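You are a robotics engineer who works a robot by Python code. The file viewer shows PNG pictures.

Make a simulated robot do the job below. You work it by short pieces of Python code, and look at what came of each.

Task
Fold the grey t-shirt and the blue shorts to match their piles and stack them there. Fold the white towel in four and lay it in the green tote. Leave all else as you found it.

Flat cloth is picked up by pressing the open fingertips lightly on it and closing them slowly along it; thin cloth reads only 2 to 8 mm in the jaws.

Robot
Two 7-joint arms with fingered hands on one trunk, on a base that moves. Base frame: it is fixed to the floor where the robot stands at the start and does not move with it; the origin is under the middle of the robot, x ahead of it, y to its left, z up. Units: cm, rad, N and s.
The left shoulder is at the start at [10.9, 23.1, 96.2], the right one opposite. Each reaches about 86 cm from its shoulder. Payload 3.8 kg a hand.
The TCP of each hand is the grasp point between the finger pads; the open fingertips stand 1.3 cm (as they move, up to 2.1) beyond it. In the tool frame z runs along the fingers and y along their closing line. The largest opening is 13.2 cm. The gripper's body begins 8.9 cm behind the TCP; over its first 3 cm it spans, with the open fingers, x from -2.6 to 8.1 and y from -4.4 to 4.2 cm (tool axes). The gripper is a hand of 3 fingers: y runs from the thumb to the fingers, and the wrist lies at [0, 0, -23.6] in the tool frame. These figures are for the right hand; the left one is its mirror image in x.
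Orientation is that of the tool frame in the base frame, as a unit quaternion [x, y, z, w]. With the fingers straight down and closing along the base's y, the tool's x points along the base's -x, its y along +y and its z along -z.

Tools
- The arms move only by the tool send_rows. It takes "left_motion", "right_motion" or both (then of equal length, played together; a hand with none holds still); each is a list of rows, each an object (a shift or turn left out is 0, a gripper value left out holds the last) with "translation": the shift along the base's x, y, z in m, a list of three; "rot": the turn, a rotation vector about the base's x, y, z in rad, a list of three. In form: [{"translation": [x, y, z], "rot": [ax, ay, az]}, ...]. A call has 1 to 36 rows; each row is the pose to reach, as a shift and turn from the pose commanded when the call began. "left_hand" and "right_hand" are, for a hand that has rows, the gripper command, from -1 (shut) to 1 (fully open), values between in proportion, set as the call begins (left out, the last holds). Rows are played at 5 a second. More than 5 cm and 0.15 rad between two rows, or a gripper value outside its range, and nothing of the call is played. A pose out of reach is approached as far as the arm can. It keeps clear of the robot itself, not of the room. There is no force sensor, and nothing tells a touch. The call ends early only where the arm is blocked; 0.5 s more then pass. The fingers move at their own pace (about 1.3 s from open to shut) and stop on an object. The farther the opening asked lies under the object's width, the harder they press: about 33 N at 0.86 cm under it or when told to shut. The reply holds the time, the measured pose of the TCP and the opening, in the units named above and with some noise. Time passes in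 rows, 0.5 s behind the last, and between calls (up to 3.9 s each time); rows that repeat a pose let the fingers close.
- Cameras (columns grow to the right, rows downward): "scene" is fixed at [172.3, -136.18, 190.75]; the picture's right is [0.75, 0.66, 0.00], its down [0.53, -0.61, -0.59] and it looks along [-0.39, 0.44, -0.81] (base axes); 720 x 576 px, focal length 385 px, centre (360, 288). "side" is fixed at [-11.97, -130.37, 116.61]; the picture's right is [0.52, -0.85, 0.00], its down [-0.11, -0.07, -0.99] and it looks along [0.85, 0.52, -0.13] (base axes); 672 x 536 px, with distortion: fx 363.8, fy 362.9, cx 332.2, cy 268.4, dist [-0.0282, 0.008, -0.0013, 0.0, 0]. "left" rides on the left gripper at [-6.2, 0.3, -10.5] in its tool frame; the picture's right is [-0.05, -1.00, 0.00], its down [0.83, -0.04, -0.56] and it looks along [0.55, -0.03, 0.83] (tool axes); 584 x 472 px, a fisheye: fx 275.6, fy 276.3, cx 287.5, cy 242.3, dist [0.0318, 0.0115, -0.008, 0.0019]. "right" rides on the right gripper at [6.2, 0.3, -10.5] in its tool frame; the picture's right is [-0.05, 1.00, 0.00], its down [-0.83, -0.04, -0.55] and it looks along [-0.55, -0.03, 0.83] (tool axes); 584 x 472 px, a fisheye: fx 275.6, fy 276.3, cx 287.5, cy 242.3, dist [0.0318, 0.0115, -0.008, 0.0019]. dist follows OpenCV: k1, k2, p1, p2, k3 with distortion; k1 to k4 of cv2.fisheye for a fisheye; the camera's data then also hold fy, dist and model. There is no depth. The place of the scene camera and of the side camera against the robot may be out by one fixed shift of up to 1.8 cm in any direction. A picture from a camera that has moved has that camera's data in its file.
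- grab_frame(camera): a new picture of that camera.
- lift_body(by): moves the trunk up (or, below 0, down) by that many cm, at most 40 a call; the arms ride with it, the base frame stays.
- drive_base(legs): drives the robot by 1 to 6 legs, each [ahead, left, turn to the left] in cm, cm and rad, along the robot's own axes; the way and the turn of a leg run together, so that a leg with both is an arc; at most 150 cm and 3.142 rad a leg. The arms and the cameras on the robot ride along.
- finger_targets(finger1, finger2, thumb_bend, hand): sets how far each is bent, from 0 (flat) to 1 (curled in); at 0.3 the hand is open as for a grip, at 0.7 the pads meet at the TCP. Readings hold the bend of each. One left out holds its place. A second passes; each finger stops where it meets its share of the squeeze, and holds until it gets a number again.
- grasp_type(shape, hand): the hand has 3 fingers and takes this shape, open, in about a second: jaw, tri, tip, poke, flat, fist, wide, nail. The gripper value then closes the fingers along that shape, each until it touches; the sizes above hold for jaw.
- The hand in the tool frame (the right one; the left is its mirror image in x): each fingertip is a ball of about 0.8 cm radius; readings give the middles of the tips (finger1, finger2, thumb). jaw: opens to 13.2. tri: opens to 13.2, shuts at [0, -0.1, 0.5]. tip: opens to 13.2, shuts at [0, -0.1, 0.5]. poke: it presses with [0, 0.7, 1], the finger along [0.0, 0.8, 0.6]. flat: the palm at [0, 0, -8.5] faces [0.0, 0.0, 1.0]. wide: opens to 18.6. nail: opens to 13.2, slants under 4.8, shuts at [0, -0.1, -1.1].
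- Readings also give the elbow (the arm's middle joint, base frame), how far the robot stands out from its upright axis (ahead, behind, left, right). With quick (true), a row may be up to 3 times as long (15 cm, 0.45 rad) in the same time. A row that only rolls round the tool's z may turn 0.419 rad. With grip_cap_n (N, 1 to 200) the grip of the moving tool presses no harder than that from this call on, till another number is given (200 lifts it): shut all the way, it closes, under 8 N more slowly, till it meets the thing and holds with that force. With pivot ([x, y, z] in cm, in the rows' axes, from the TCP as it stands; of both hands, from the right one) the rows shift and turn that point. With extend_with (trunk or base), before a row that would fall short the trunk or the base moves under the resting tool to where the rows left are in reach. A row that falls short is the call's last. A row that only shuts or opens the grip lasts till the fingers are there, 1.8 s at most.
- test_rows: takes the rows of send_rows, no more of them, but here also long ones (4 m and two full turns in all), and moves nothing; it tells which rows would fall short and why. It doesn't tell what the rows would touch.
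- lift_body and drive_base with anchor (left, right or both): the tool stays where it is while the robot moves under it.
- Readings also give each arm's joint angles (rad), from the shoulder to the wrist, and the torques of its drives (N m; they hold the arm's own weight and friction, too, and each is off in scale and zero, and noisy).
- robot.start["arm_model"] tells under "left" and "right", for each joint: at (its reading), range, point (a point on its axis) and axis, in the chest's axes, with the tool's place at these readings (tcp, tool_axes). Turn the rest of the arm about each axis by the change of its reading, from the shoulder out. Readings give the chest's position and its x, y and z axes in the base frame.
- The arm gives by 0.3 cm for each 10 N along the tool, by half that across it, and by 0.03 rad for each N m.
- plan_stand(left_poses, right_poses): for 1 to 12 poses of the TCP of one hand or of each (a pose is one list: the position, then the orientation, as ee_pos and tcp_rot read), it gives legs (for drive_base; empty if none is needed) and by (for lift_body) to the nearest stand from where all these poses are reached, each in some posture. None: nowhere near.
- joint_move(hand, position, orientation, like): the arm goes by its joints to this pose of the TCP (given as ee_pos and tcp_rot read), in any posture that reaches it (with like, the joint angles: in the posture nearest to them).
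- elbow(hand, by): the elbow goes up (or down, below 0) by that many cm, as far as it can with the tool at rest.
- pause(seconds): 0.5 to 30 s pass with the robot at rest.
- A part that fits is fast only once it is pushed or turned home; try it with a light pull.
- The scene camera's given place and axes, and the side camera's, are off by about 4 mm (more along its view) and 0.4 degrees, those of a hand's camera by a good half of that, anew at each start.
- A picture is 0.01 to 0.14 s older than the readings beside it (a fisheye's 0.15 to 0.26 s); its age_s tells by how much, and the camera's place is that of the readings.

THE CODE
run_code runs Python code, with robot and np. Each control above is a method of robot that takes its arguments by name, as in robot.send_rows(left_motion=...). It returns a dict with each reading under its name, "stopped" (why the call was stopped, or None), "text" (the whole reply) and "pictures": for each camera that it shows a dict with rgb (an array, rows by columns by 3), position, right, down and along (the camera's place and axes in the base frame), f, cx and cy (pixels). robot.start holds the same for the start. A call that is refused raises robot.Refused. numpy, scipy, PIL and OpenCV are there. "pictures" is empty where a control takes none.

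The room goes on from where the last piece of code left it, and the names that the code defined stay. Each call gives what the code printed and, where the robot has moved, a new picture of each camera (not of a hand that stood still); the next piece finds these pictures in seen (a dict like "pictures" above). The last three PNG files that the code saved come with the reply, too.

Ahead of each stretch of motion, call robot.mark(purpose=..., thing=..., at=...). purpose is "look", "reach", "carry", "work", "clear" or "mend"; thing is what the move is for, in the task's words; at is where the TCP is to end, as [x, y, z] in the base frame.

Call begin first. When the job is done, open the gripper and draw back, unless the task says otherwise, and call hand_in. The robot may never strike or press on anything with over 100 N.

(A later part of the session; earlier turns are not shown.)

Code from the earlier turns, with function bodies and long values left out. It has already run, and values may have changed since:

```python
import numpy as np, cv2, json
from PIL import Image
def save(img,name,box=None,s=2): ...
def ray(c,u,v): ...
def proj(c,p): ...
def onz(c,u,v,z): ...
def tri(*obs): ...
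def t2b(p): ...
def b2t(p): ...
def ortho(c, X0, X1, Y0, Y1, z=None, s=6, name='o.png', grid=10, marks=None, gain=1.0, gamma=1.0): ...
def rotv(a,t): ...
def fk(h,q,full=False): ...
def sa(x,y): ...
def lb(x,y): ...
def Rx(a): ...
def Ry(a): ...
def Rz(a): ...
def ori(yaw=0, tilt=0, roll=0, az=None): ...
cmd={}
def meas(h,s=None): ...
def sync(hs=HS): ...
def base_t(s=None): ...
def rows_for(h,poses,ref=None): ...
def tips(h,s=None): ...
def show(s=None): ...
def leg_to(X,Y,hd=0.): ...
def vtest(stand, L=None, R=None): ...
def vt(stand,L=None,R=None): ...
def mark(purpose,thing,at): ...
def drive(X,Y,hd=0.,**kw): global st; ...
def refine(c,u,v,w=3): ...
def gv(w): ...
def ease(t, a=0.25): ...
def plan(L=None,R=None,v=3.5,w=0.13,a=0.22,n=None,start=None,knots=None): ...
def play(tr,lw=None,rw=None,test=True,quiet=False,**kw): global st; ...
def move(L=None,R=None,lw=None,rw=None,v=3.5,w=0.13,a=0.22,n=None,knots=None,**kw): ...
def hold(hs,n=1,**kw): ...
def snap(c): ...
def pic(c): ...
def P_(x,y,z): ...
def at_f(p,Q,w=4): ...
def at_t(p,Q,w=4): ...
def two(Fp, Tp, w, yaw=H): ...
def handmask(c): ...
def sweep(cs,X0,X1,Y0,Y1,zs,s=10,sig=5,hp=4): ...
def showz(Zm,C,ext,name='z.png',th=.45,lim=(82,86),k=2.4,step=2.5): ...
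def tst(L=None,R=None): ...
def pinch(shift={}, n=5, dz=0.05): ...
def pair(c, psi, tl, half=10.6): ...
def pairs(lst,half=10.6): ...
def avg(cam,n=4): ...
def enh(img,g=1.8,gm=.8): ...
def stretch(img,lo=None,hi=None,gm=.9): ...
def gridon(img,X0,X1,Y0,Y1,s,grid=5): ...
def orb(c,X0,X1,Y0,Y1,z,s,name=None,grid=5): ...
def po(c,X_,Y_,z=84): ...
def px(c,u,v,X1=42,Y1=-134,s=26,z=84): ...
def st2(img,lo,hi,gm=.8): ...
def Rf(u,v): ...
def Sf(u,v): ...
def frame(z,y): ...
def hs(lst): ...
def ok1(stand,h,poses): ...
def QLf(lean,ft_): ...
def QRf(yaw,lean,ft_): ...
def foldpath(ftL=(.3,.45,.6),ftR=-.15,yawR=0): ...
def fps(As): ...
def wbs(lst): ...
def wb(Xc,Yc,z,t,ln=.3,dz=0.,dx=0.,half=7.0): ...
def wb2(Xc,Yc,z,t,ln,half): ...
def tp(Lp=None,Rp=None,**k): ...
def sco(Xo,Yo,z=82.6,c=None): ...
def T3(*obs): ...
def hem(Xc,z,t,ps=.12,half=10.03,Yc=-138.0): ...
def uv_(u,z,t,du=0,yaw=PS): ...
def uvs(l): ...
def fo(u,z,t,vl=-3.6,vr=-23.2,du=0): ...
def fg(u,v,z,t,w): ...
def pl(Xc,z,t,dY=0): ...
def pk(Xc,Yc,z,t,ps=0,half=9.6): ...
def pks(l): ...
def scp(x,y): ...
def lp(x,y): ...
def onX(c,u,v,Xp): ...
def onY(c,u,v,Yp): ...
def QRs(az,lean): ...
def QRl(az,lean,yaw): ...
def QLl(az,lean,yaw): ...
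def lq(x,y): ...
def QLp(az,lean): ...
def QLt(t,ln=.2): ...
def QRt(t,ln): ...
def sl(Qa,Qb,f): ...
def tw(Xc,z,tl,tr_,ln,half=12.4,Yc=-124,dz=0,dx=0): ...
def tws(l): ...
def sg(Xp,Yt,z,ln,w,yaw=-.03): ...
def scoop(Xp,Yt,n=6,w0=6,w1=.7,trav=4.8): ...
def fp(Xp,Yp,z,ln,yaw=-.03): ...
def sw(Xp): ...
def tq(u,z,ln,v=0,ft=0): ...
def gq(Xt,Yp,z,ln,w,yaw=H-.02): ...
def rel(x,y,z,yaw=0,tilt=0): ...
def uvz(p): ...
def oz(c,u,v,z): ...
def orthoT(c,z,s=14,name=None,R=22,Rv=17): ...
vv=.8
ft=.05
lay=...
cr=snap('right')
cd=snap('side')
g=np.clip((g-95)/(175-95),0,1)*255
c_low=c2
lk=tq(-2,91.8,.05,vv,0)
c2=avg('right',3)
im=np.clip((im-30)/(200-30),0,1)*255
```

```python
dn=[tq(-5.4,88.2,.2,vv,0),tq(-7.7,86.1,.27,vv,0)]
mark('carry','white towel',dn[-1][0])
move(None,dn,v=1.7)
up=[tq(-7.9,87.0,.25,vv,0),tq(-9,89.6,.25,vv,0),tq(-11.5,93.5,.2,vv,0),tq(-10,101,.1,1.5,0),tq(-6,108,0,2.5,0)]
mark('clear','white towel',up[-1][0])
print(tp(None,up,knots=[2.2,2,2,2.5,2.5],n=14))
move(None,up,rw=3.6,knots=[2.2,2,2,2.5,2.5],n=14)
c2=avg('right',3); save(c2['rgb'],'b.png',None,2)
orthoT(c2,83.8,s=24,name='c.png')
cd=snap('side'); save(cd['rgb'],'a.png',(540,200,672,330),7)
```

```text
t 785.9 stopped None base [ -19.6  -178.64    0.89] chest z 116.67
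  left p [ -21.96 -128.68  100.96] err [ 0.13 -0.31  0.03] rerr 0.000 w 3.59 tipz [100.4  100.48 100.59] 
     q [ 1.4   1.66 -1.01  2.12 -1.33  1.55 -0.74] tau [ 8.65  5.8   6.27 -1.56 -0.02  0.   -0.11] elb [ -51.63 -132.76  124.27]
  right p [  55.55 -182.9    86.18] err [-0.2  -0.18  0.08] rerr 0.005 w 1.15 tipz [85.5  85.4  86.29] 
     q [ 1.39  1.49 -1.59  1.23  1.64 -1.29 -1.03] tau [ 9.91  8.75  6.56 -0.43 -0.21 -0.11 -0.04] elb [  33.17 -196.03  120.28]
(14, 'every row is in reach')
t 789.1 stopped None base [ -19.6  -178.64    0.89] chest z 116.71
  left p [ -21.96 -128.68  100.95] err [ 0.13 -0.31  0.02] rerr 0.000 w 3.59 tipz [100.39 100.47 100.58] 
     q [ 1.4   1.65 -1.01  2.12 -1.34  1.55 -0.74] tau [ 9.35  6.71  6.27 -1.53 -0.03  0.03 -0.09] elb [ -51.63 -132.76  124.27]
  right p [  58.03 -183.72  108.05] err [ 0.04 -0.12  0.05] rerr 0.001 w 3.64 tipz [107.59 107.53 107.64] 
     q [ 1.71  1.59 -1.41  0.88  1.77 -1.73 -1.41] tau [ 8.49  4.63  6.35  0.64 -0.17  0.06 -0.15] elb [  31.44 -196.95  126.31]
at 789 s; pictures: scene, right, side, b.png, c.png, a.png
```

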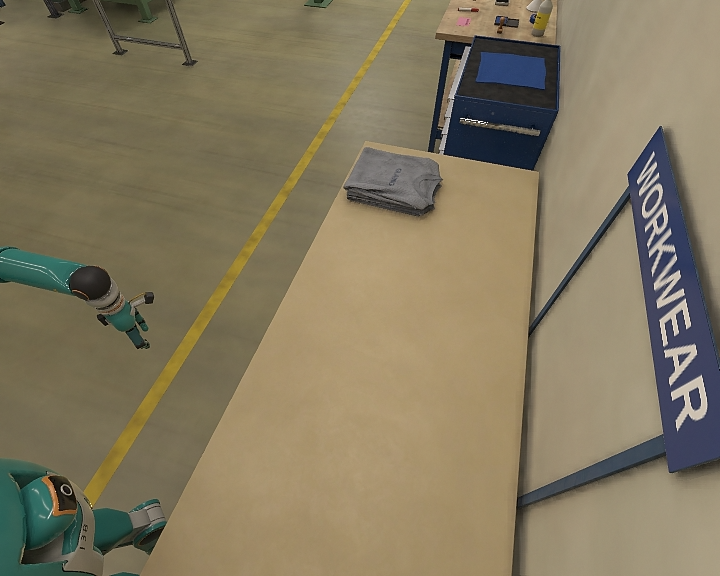

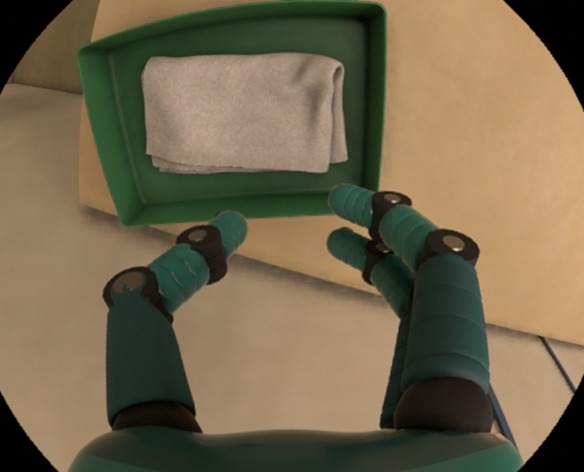

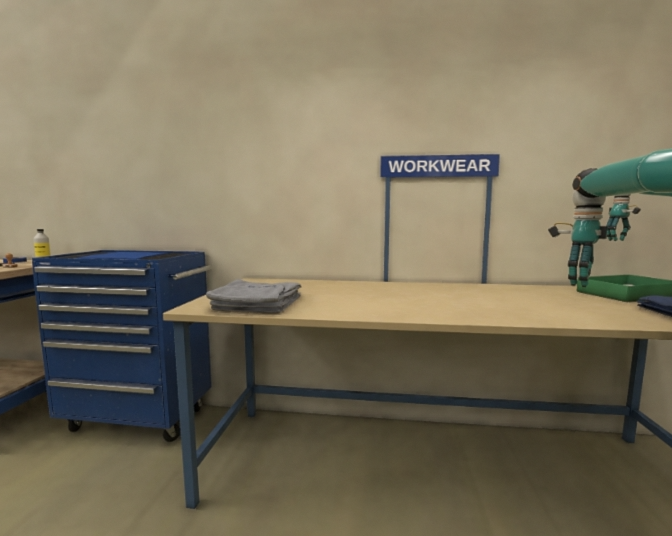

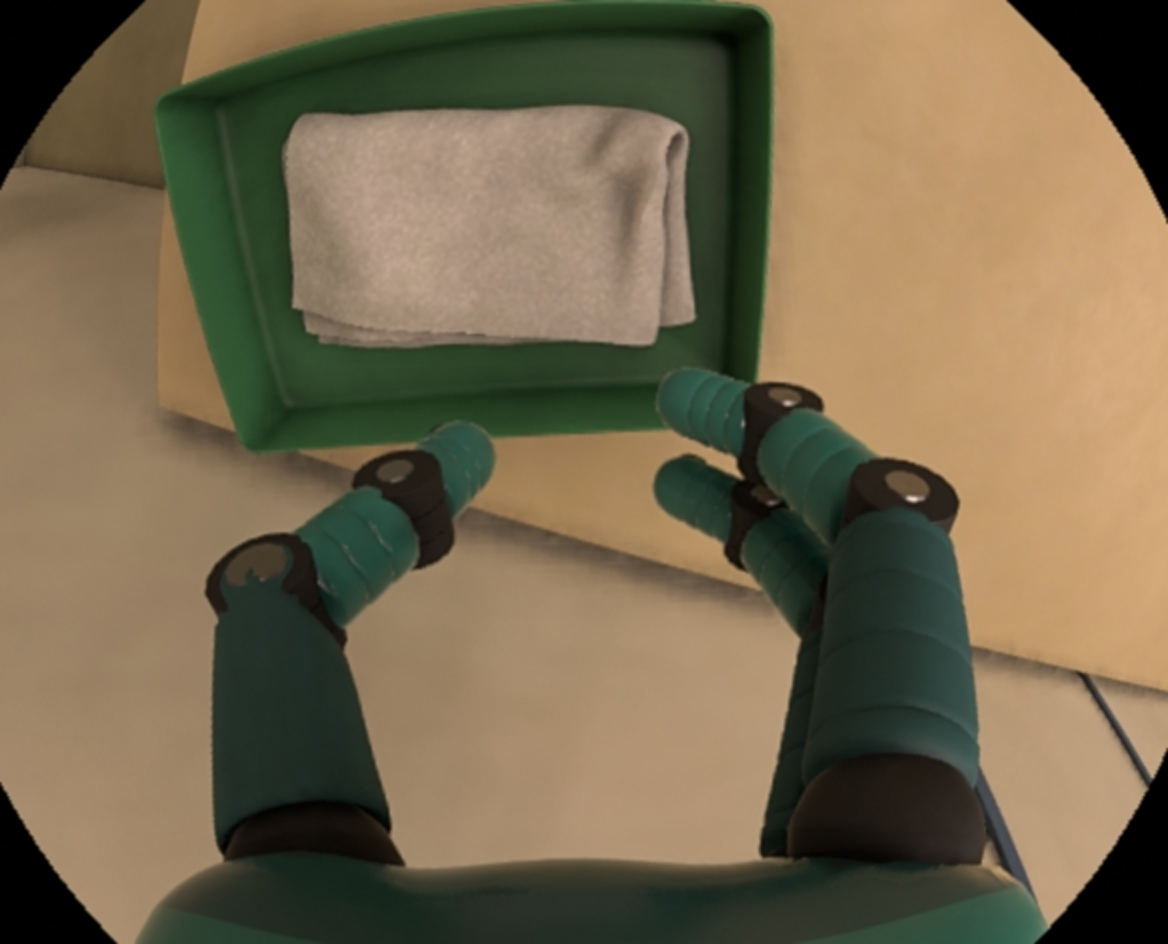

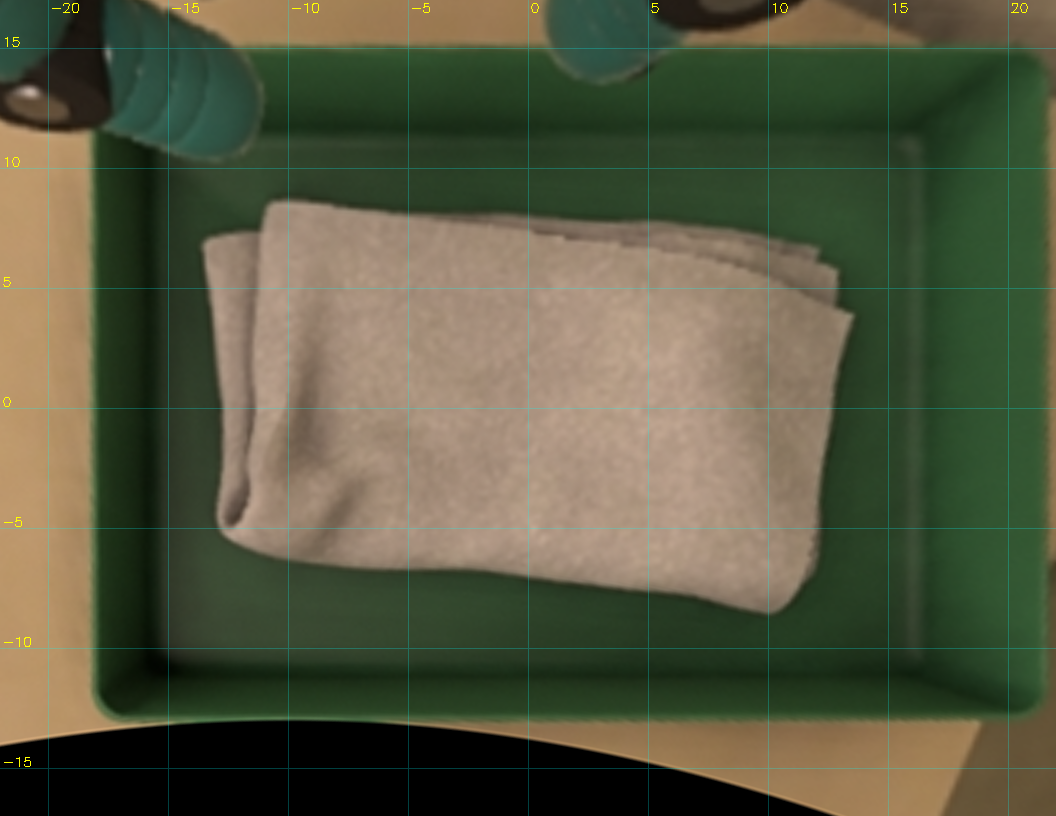

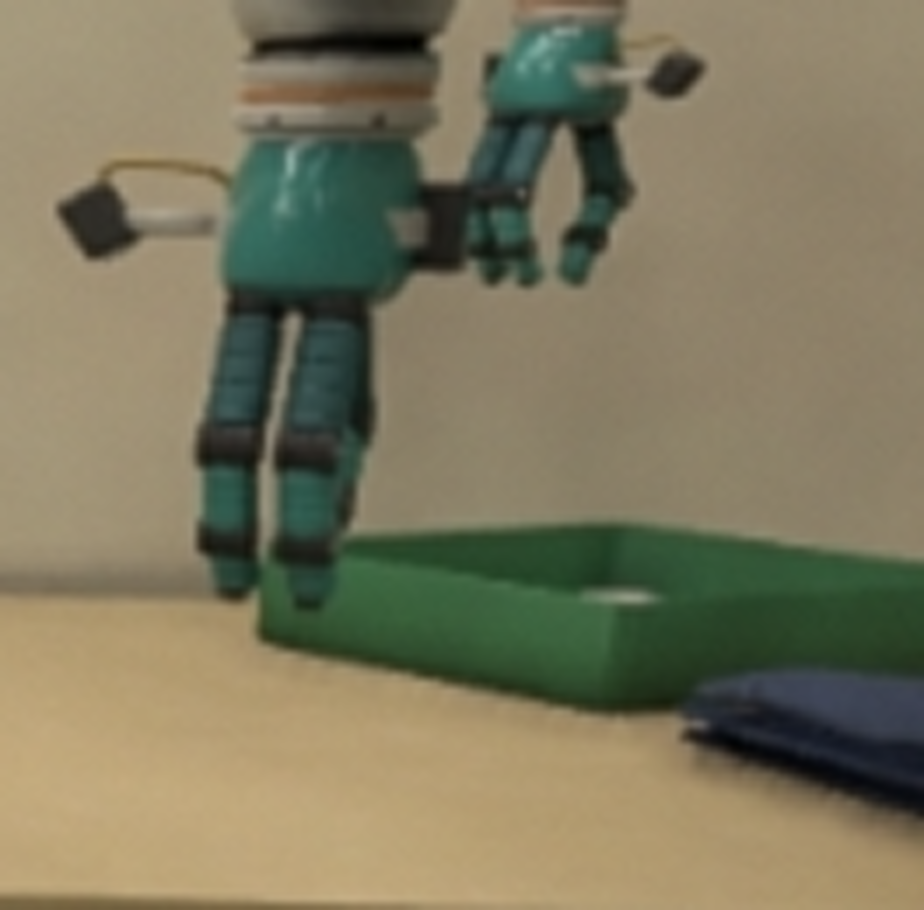

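```python
c_tote=c2
e=rel(38,-20,110)
mark('clear','white towel',e[0])
print(e[0],tp([cmd['left']],[e]))
move([cmd['left']],[e],lw=13.2,rw=13.2)
cr=avg('right',3); save(cr['rgb'],'b.png',None,2)
cs=avg('scene',4); cd=avg('side',4)
a=cv2.resize(cs['rgb'][125:235,325:465],None,fx=6,fy=6,interpolation=cv2.INTER_CUBIC)
b=cv2.resize(cd['rgb'][245:355,185:325],None,fx=6,fy=6,interpolation=cv2.INTER_CUBIC)
Image.fromarray(np.hstack([a,b])).save('a.png')
ortho(cr,-5,82,-220,-160,86.5,s=11,name='c.png',gain=1.5,gamma=.7)
```

```text
[  19.91 -161.82  110.  ] (17, 'every row is in reach')
t 793.0 stopped None base [ -19.6  -178.64    0.89] chest z 116.7
  left p [ -21.95 -128.67  100.95] err [ 0.13 -0.3   0.02] rerr 0.000 w 13.18 tipz [100.41 100.39 100.61] 
     q [ 1.4   1.66 -1.01  2.12 -1.33  1.56 -0.74] tau [ 8.46  6.27  6.05 -1.33 -0.03  0.   -0.11] elb [ -51.63 -132.76  124.27]
  right p [  19.77 -161.87  110.04] err [-0.14 -0.05  0.04] rerr 0.004 w 13.19 tipz [109.51 109.52 109.62] 
     q [ 1.95  1.35 -1.25  2.06  2.   -1.66 -0.38] tau [ 9.81  2.55  6.98 -0.85 -0.09  0.04 -0.09] elb [  31.62 -189.21  129.54]
at 793 s; pictures: scene, right, left, side, b.png, a.png, c.png
```

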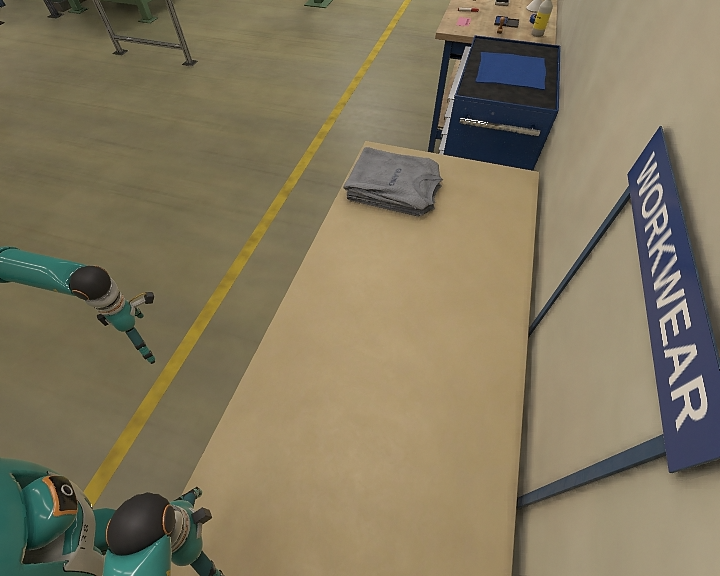

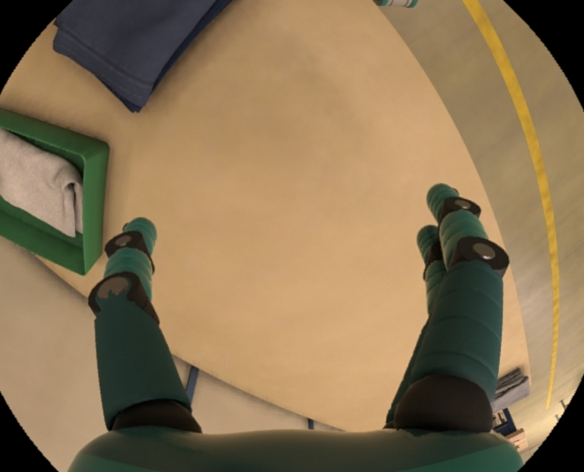

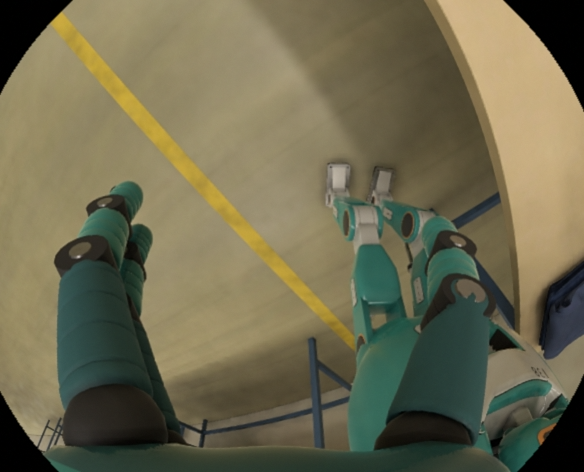

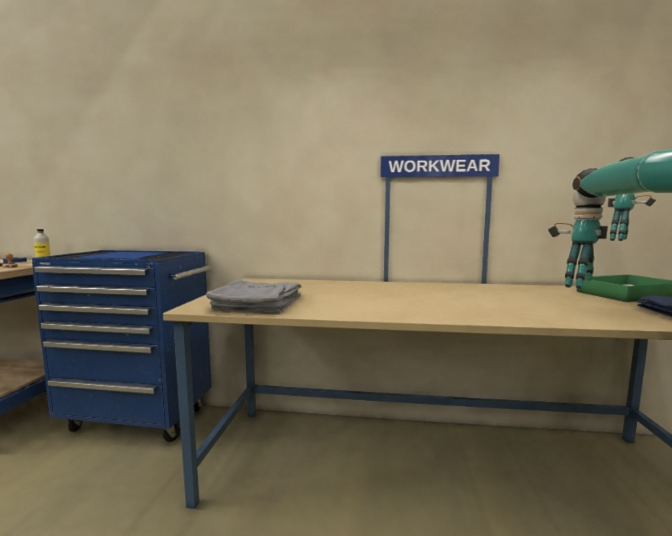

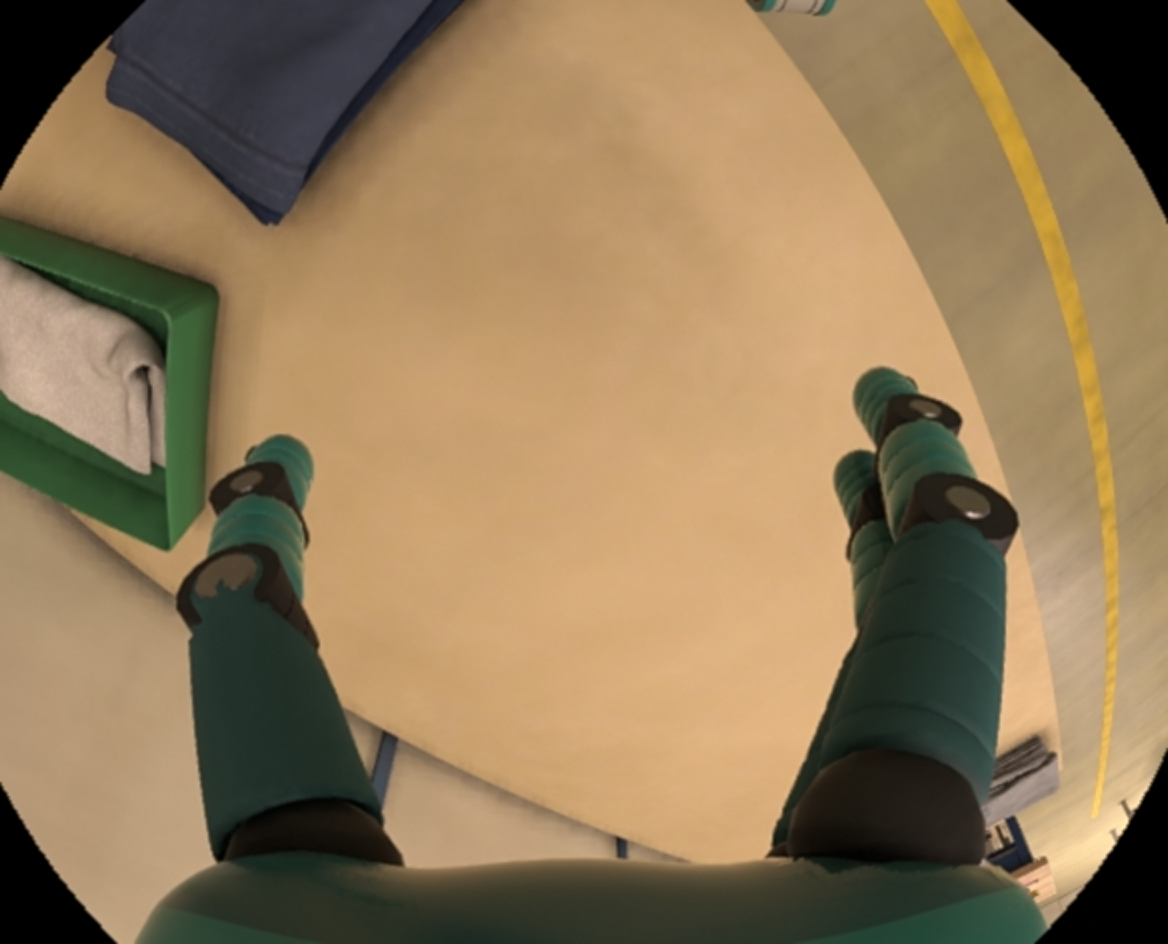

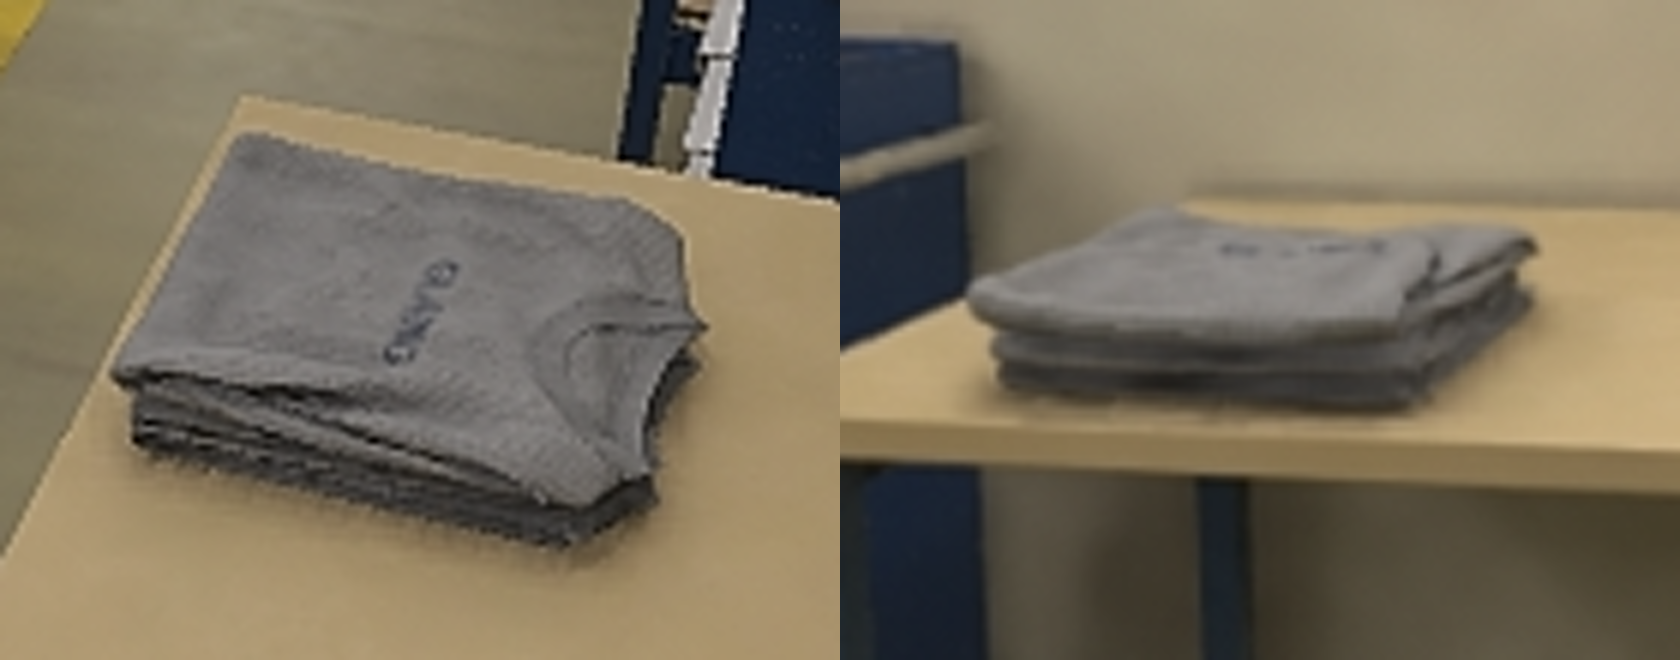

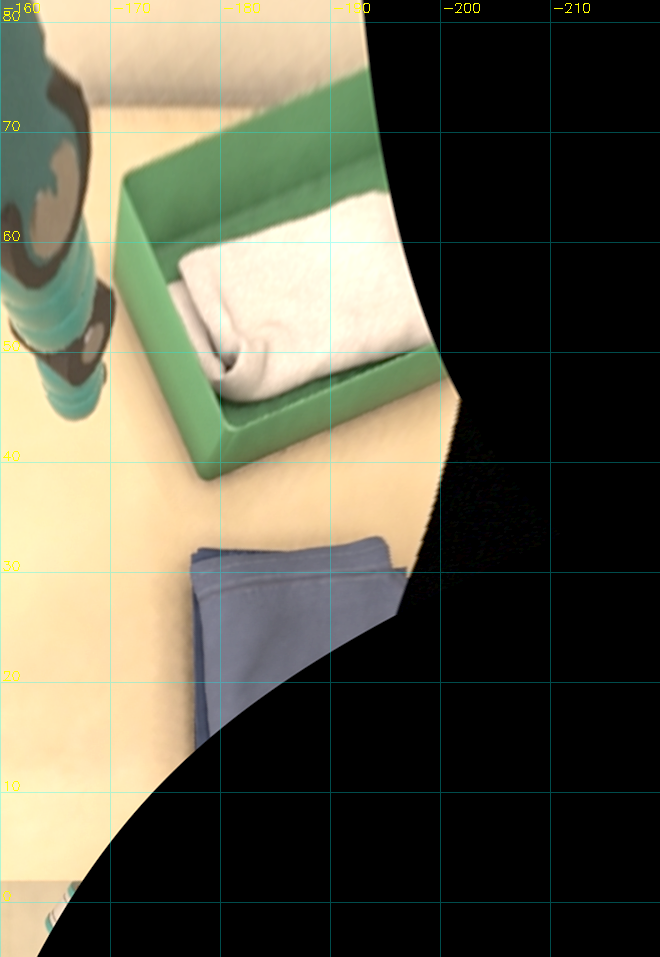

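Request:
hand_in()

```text
Handed in.
```

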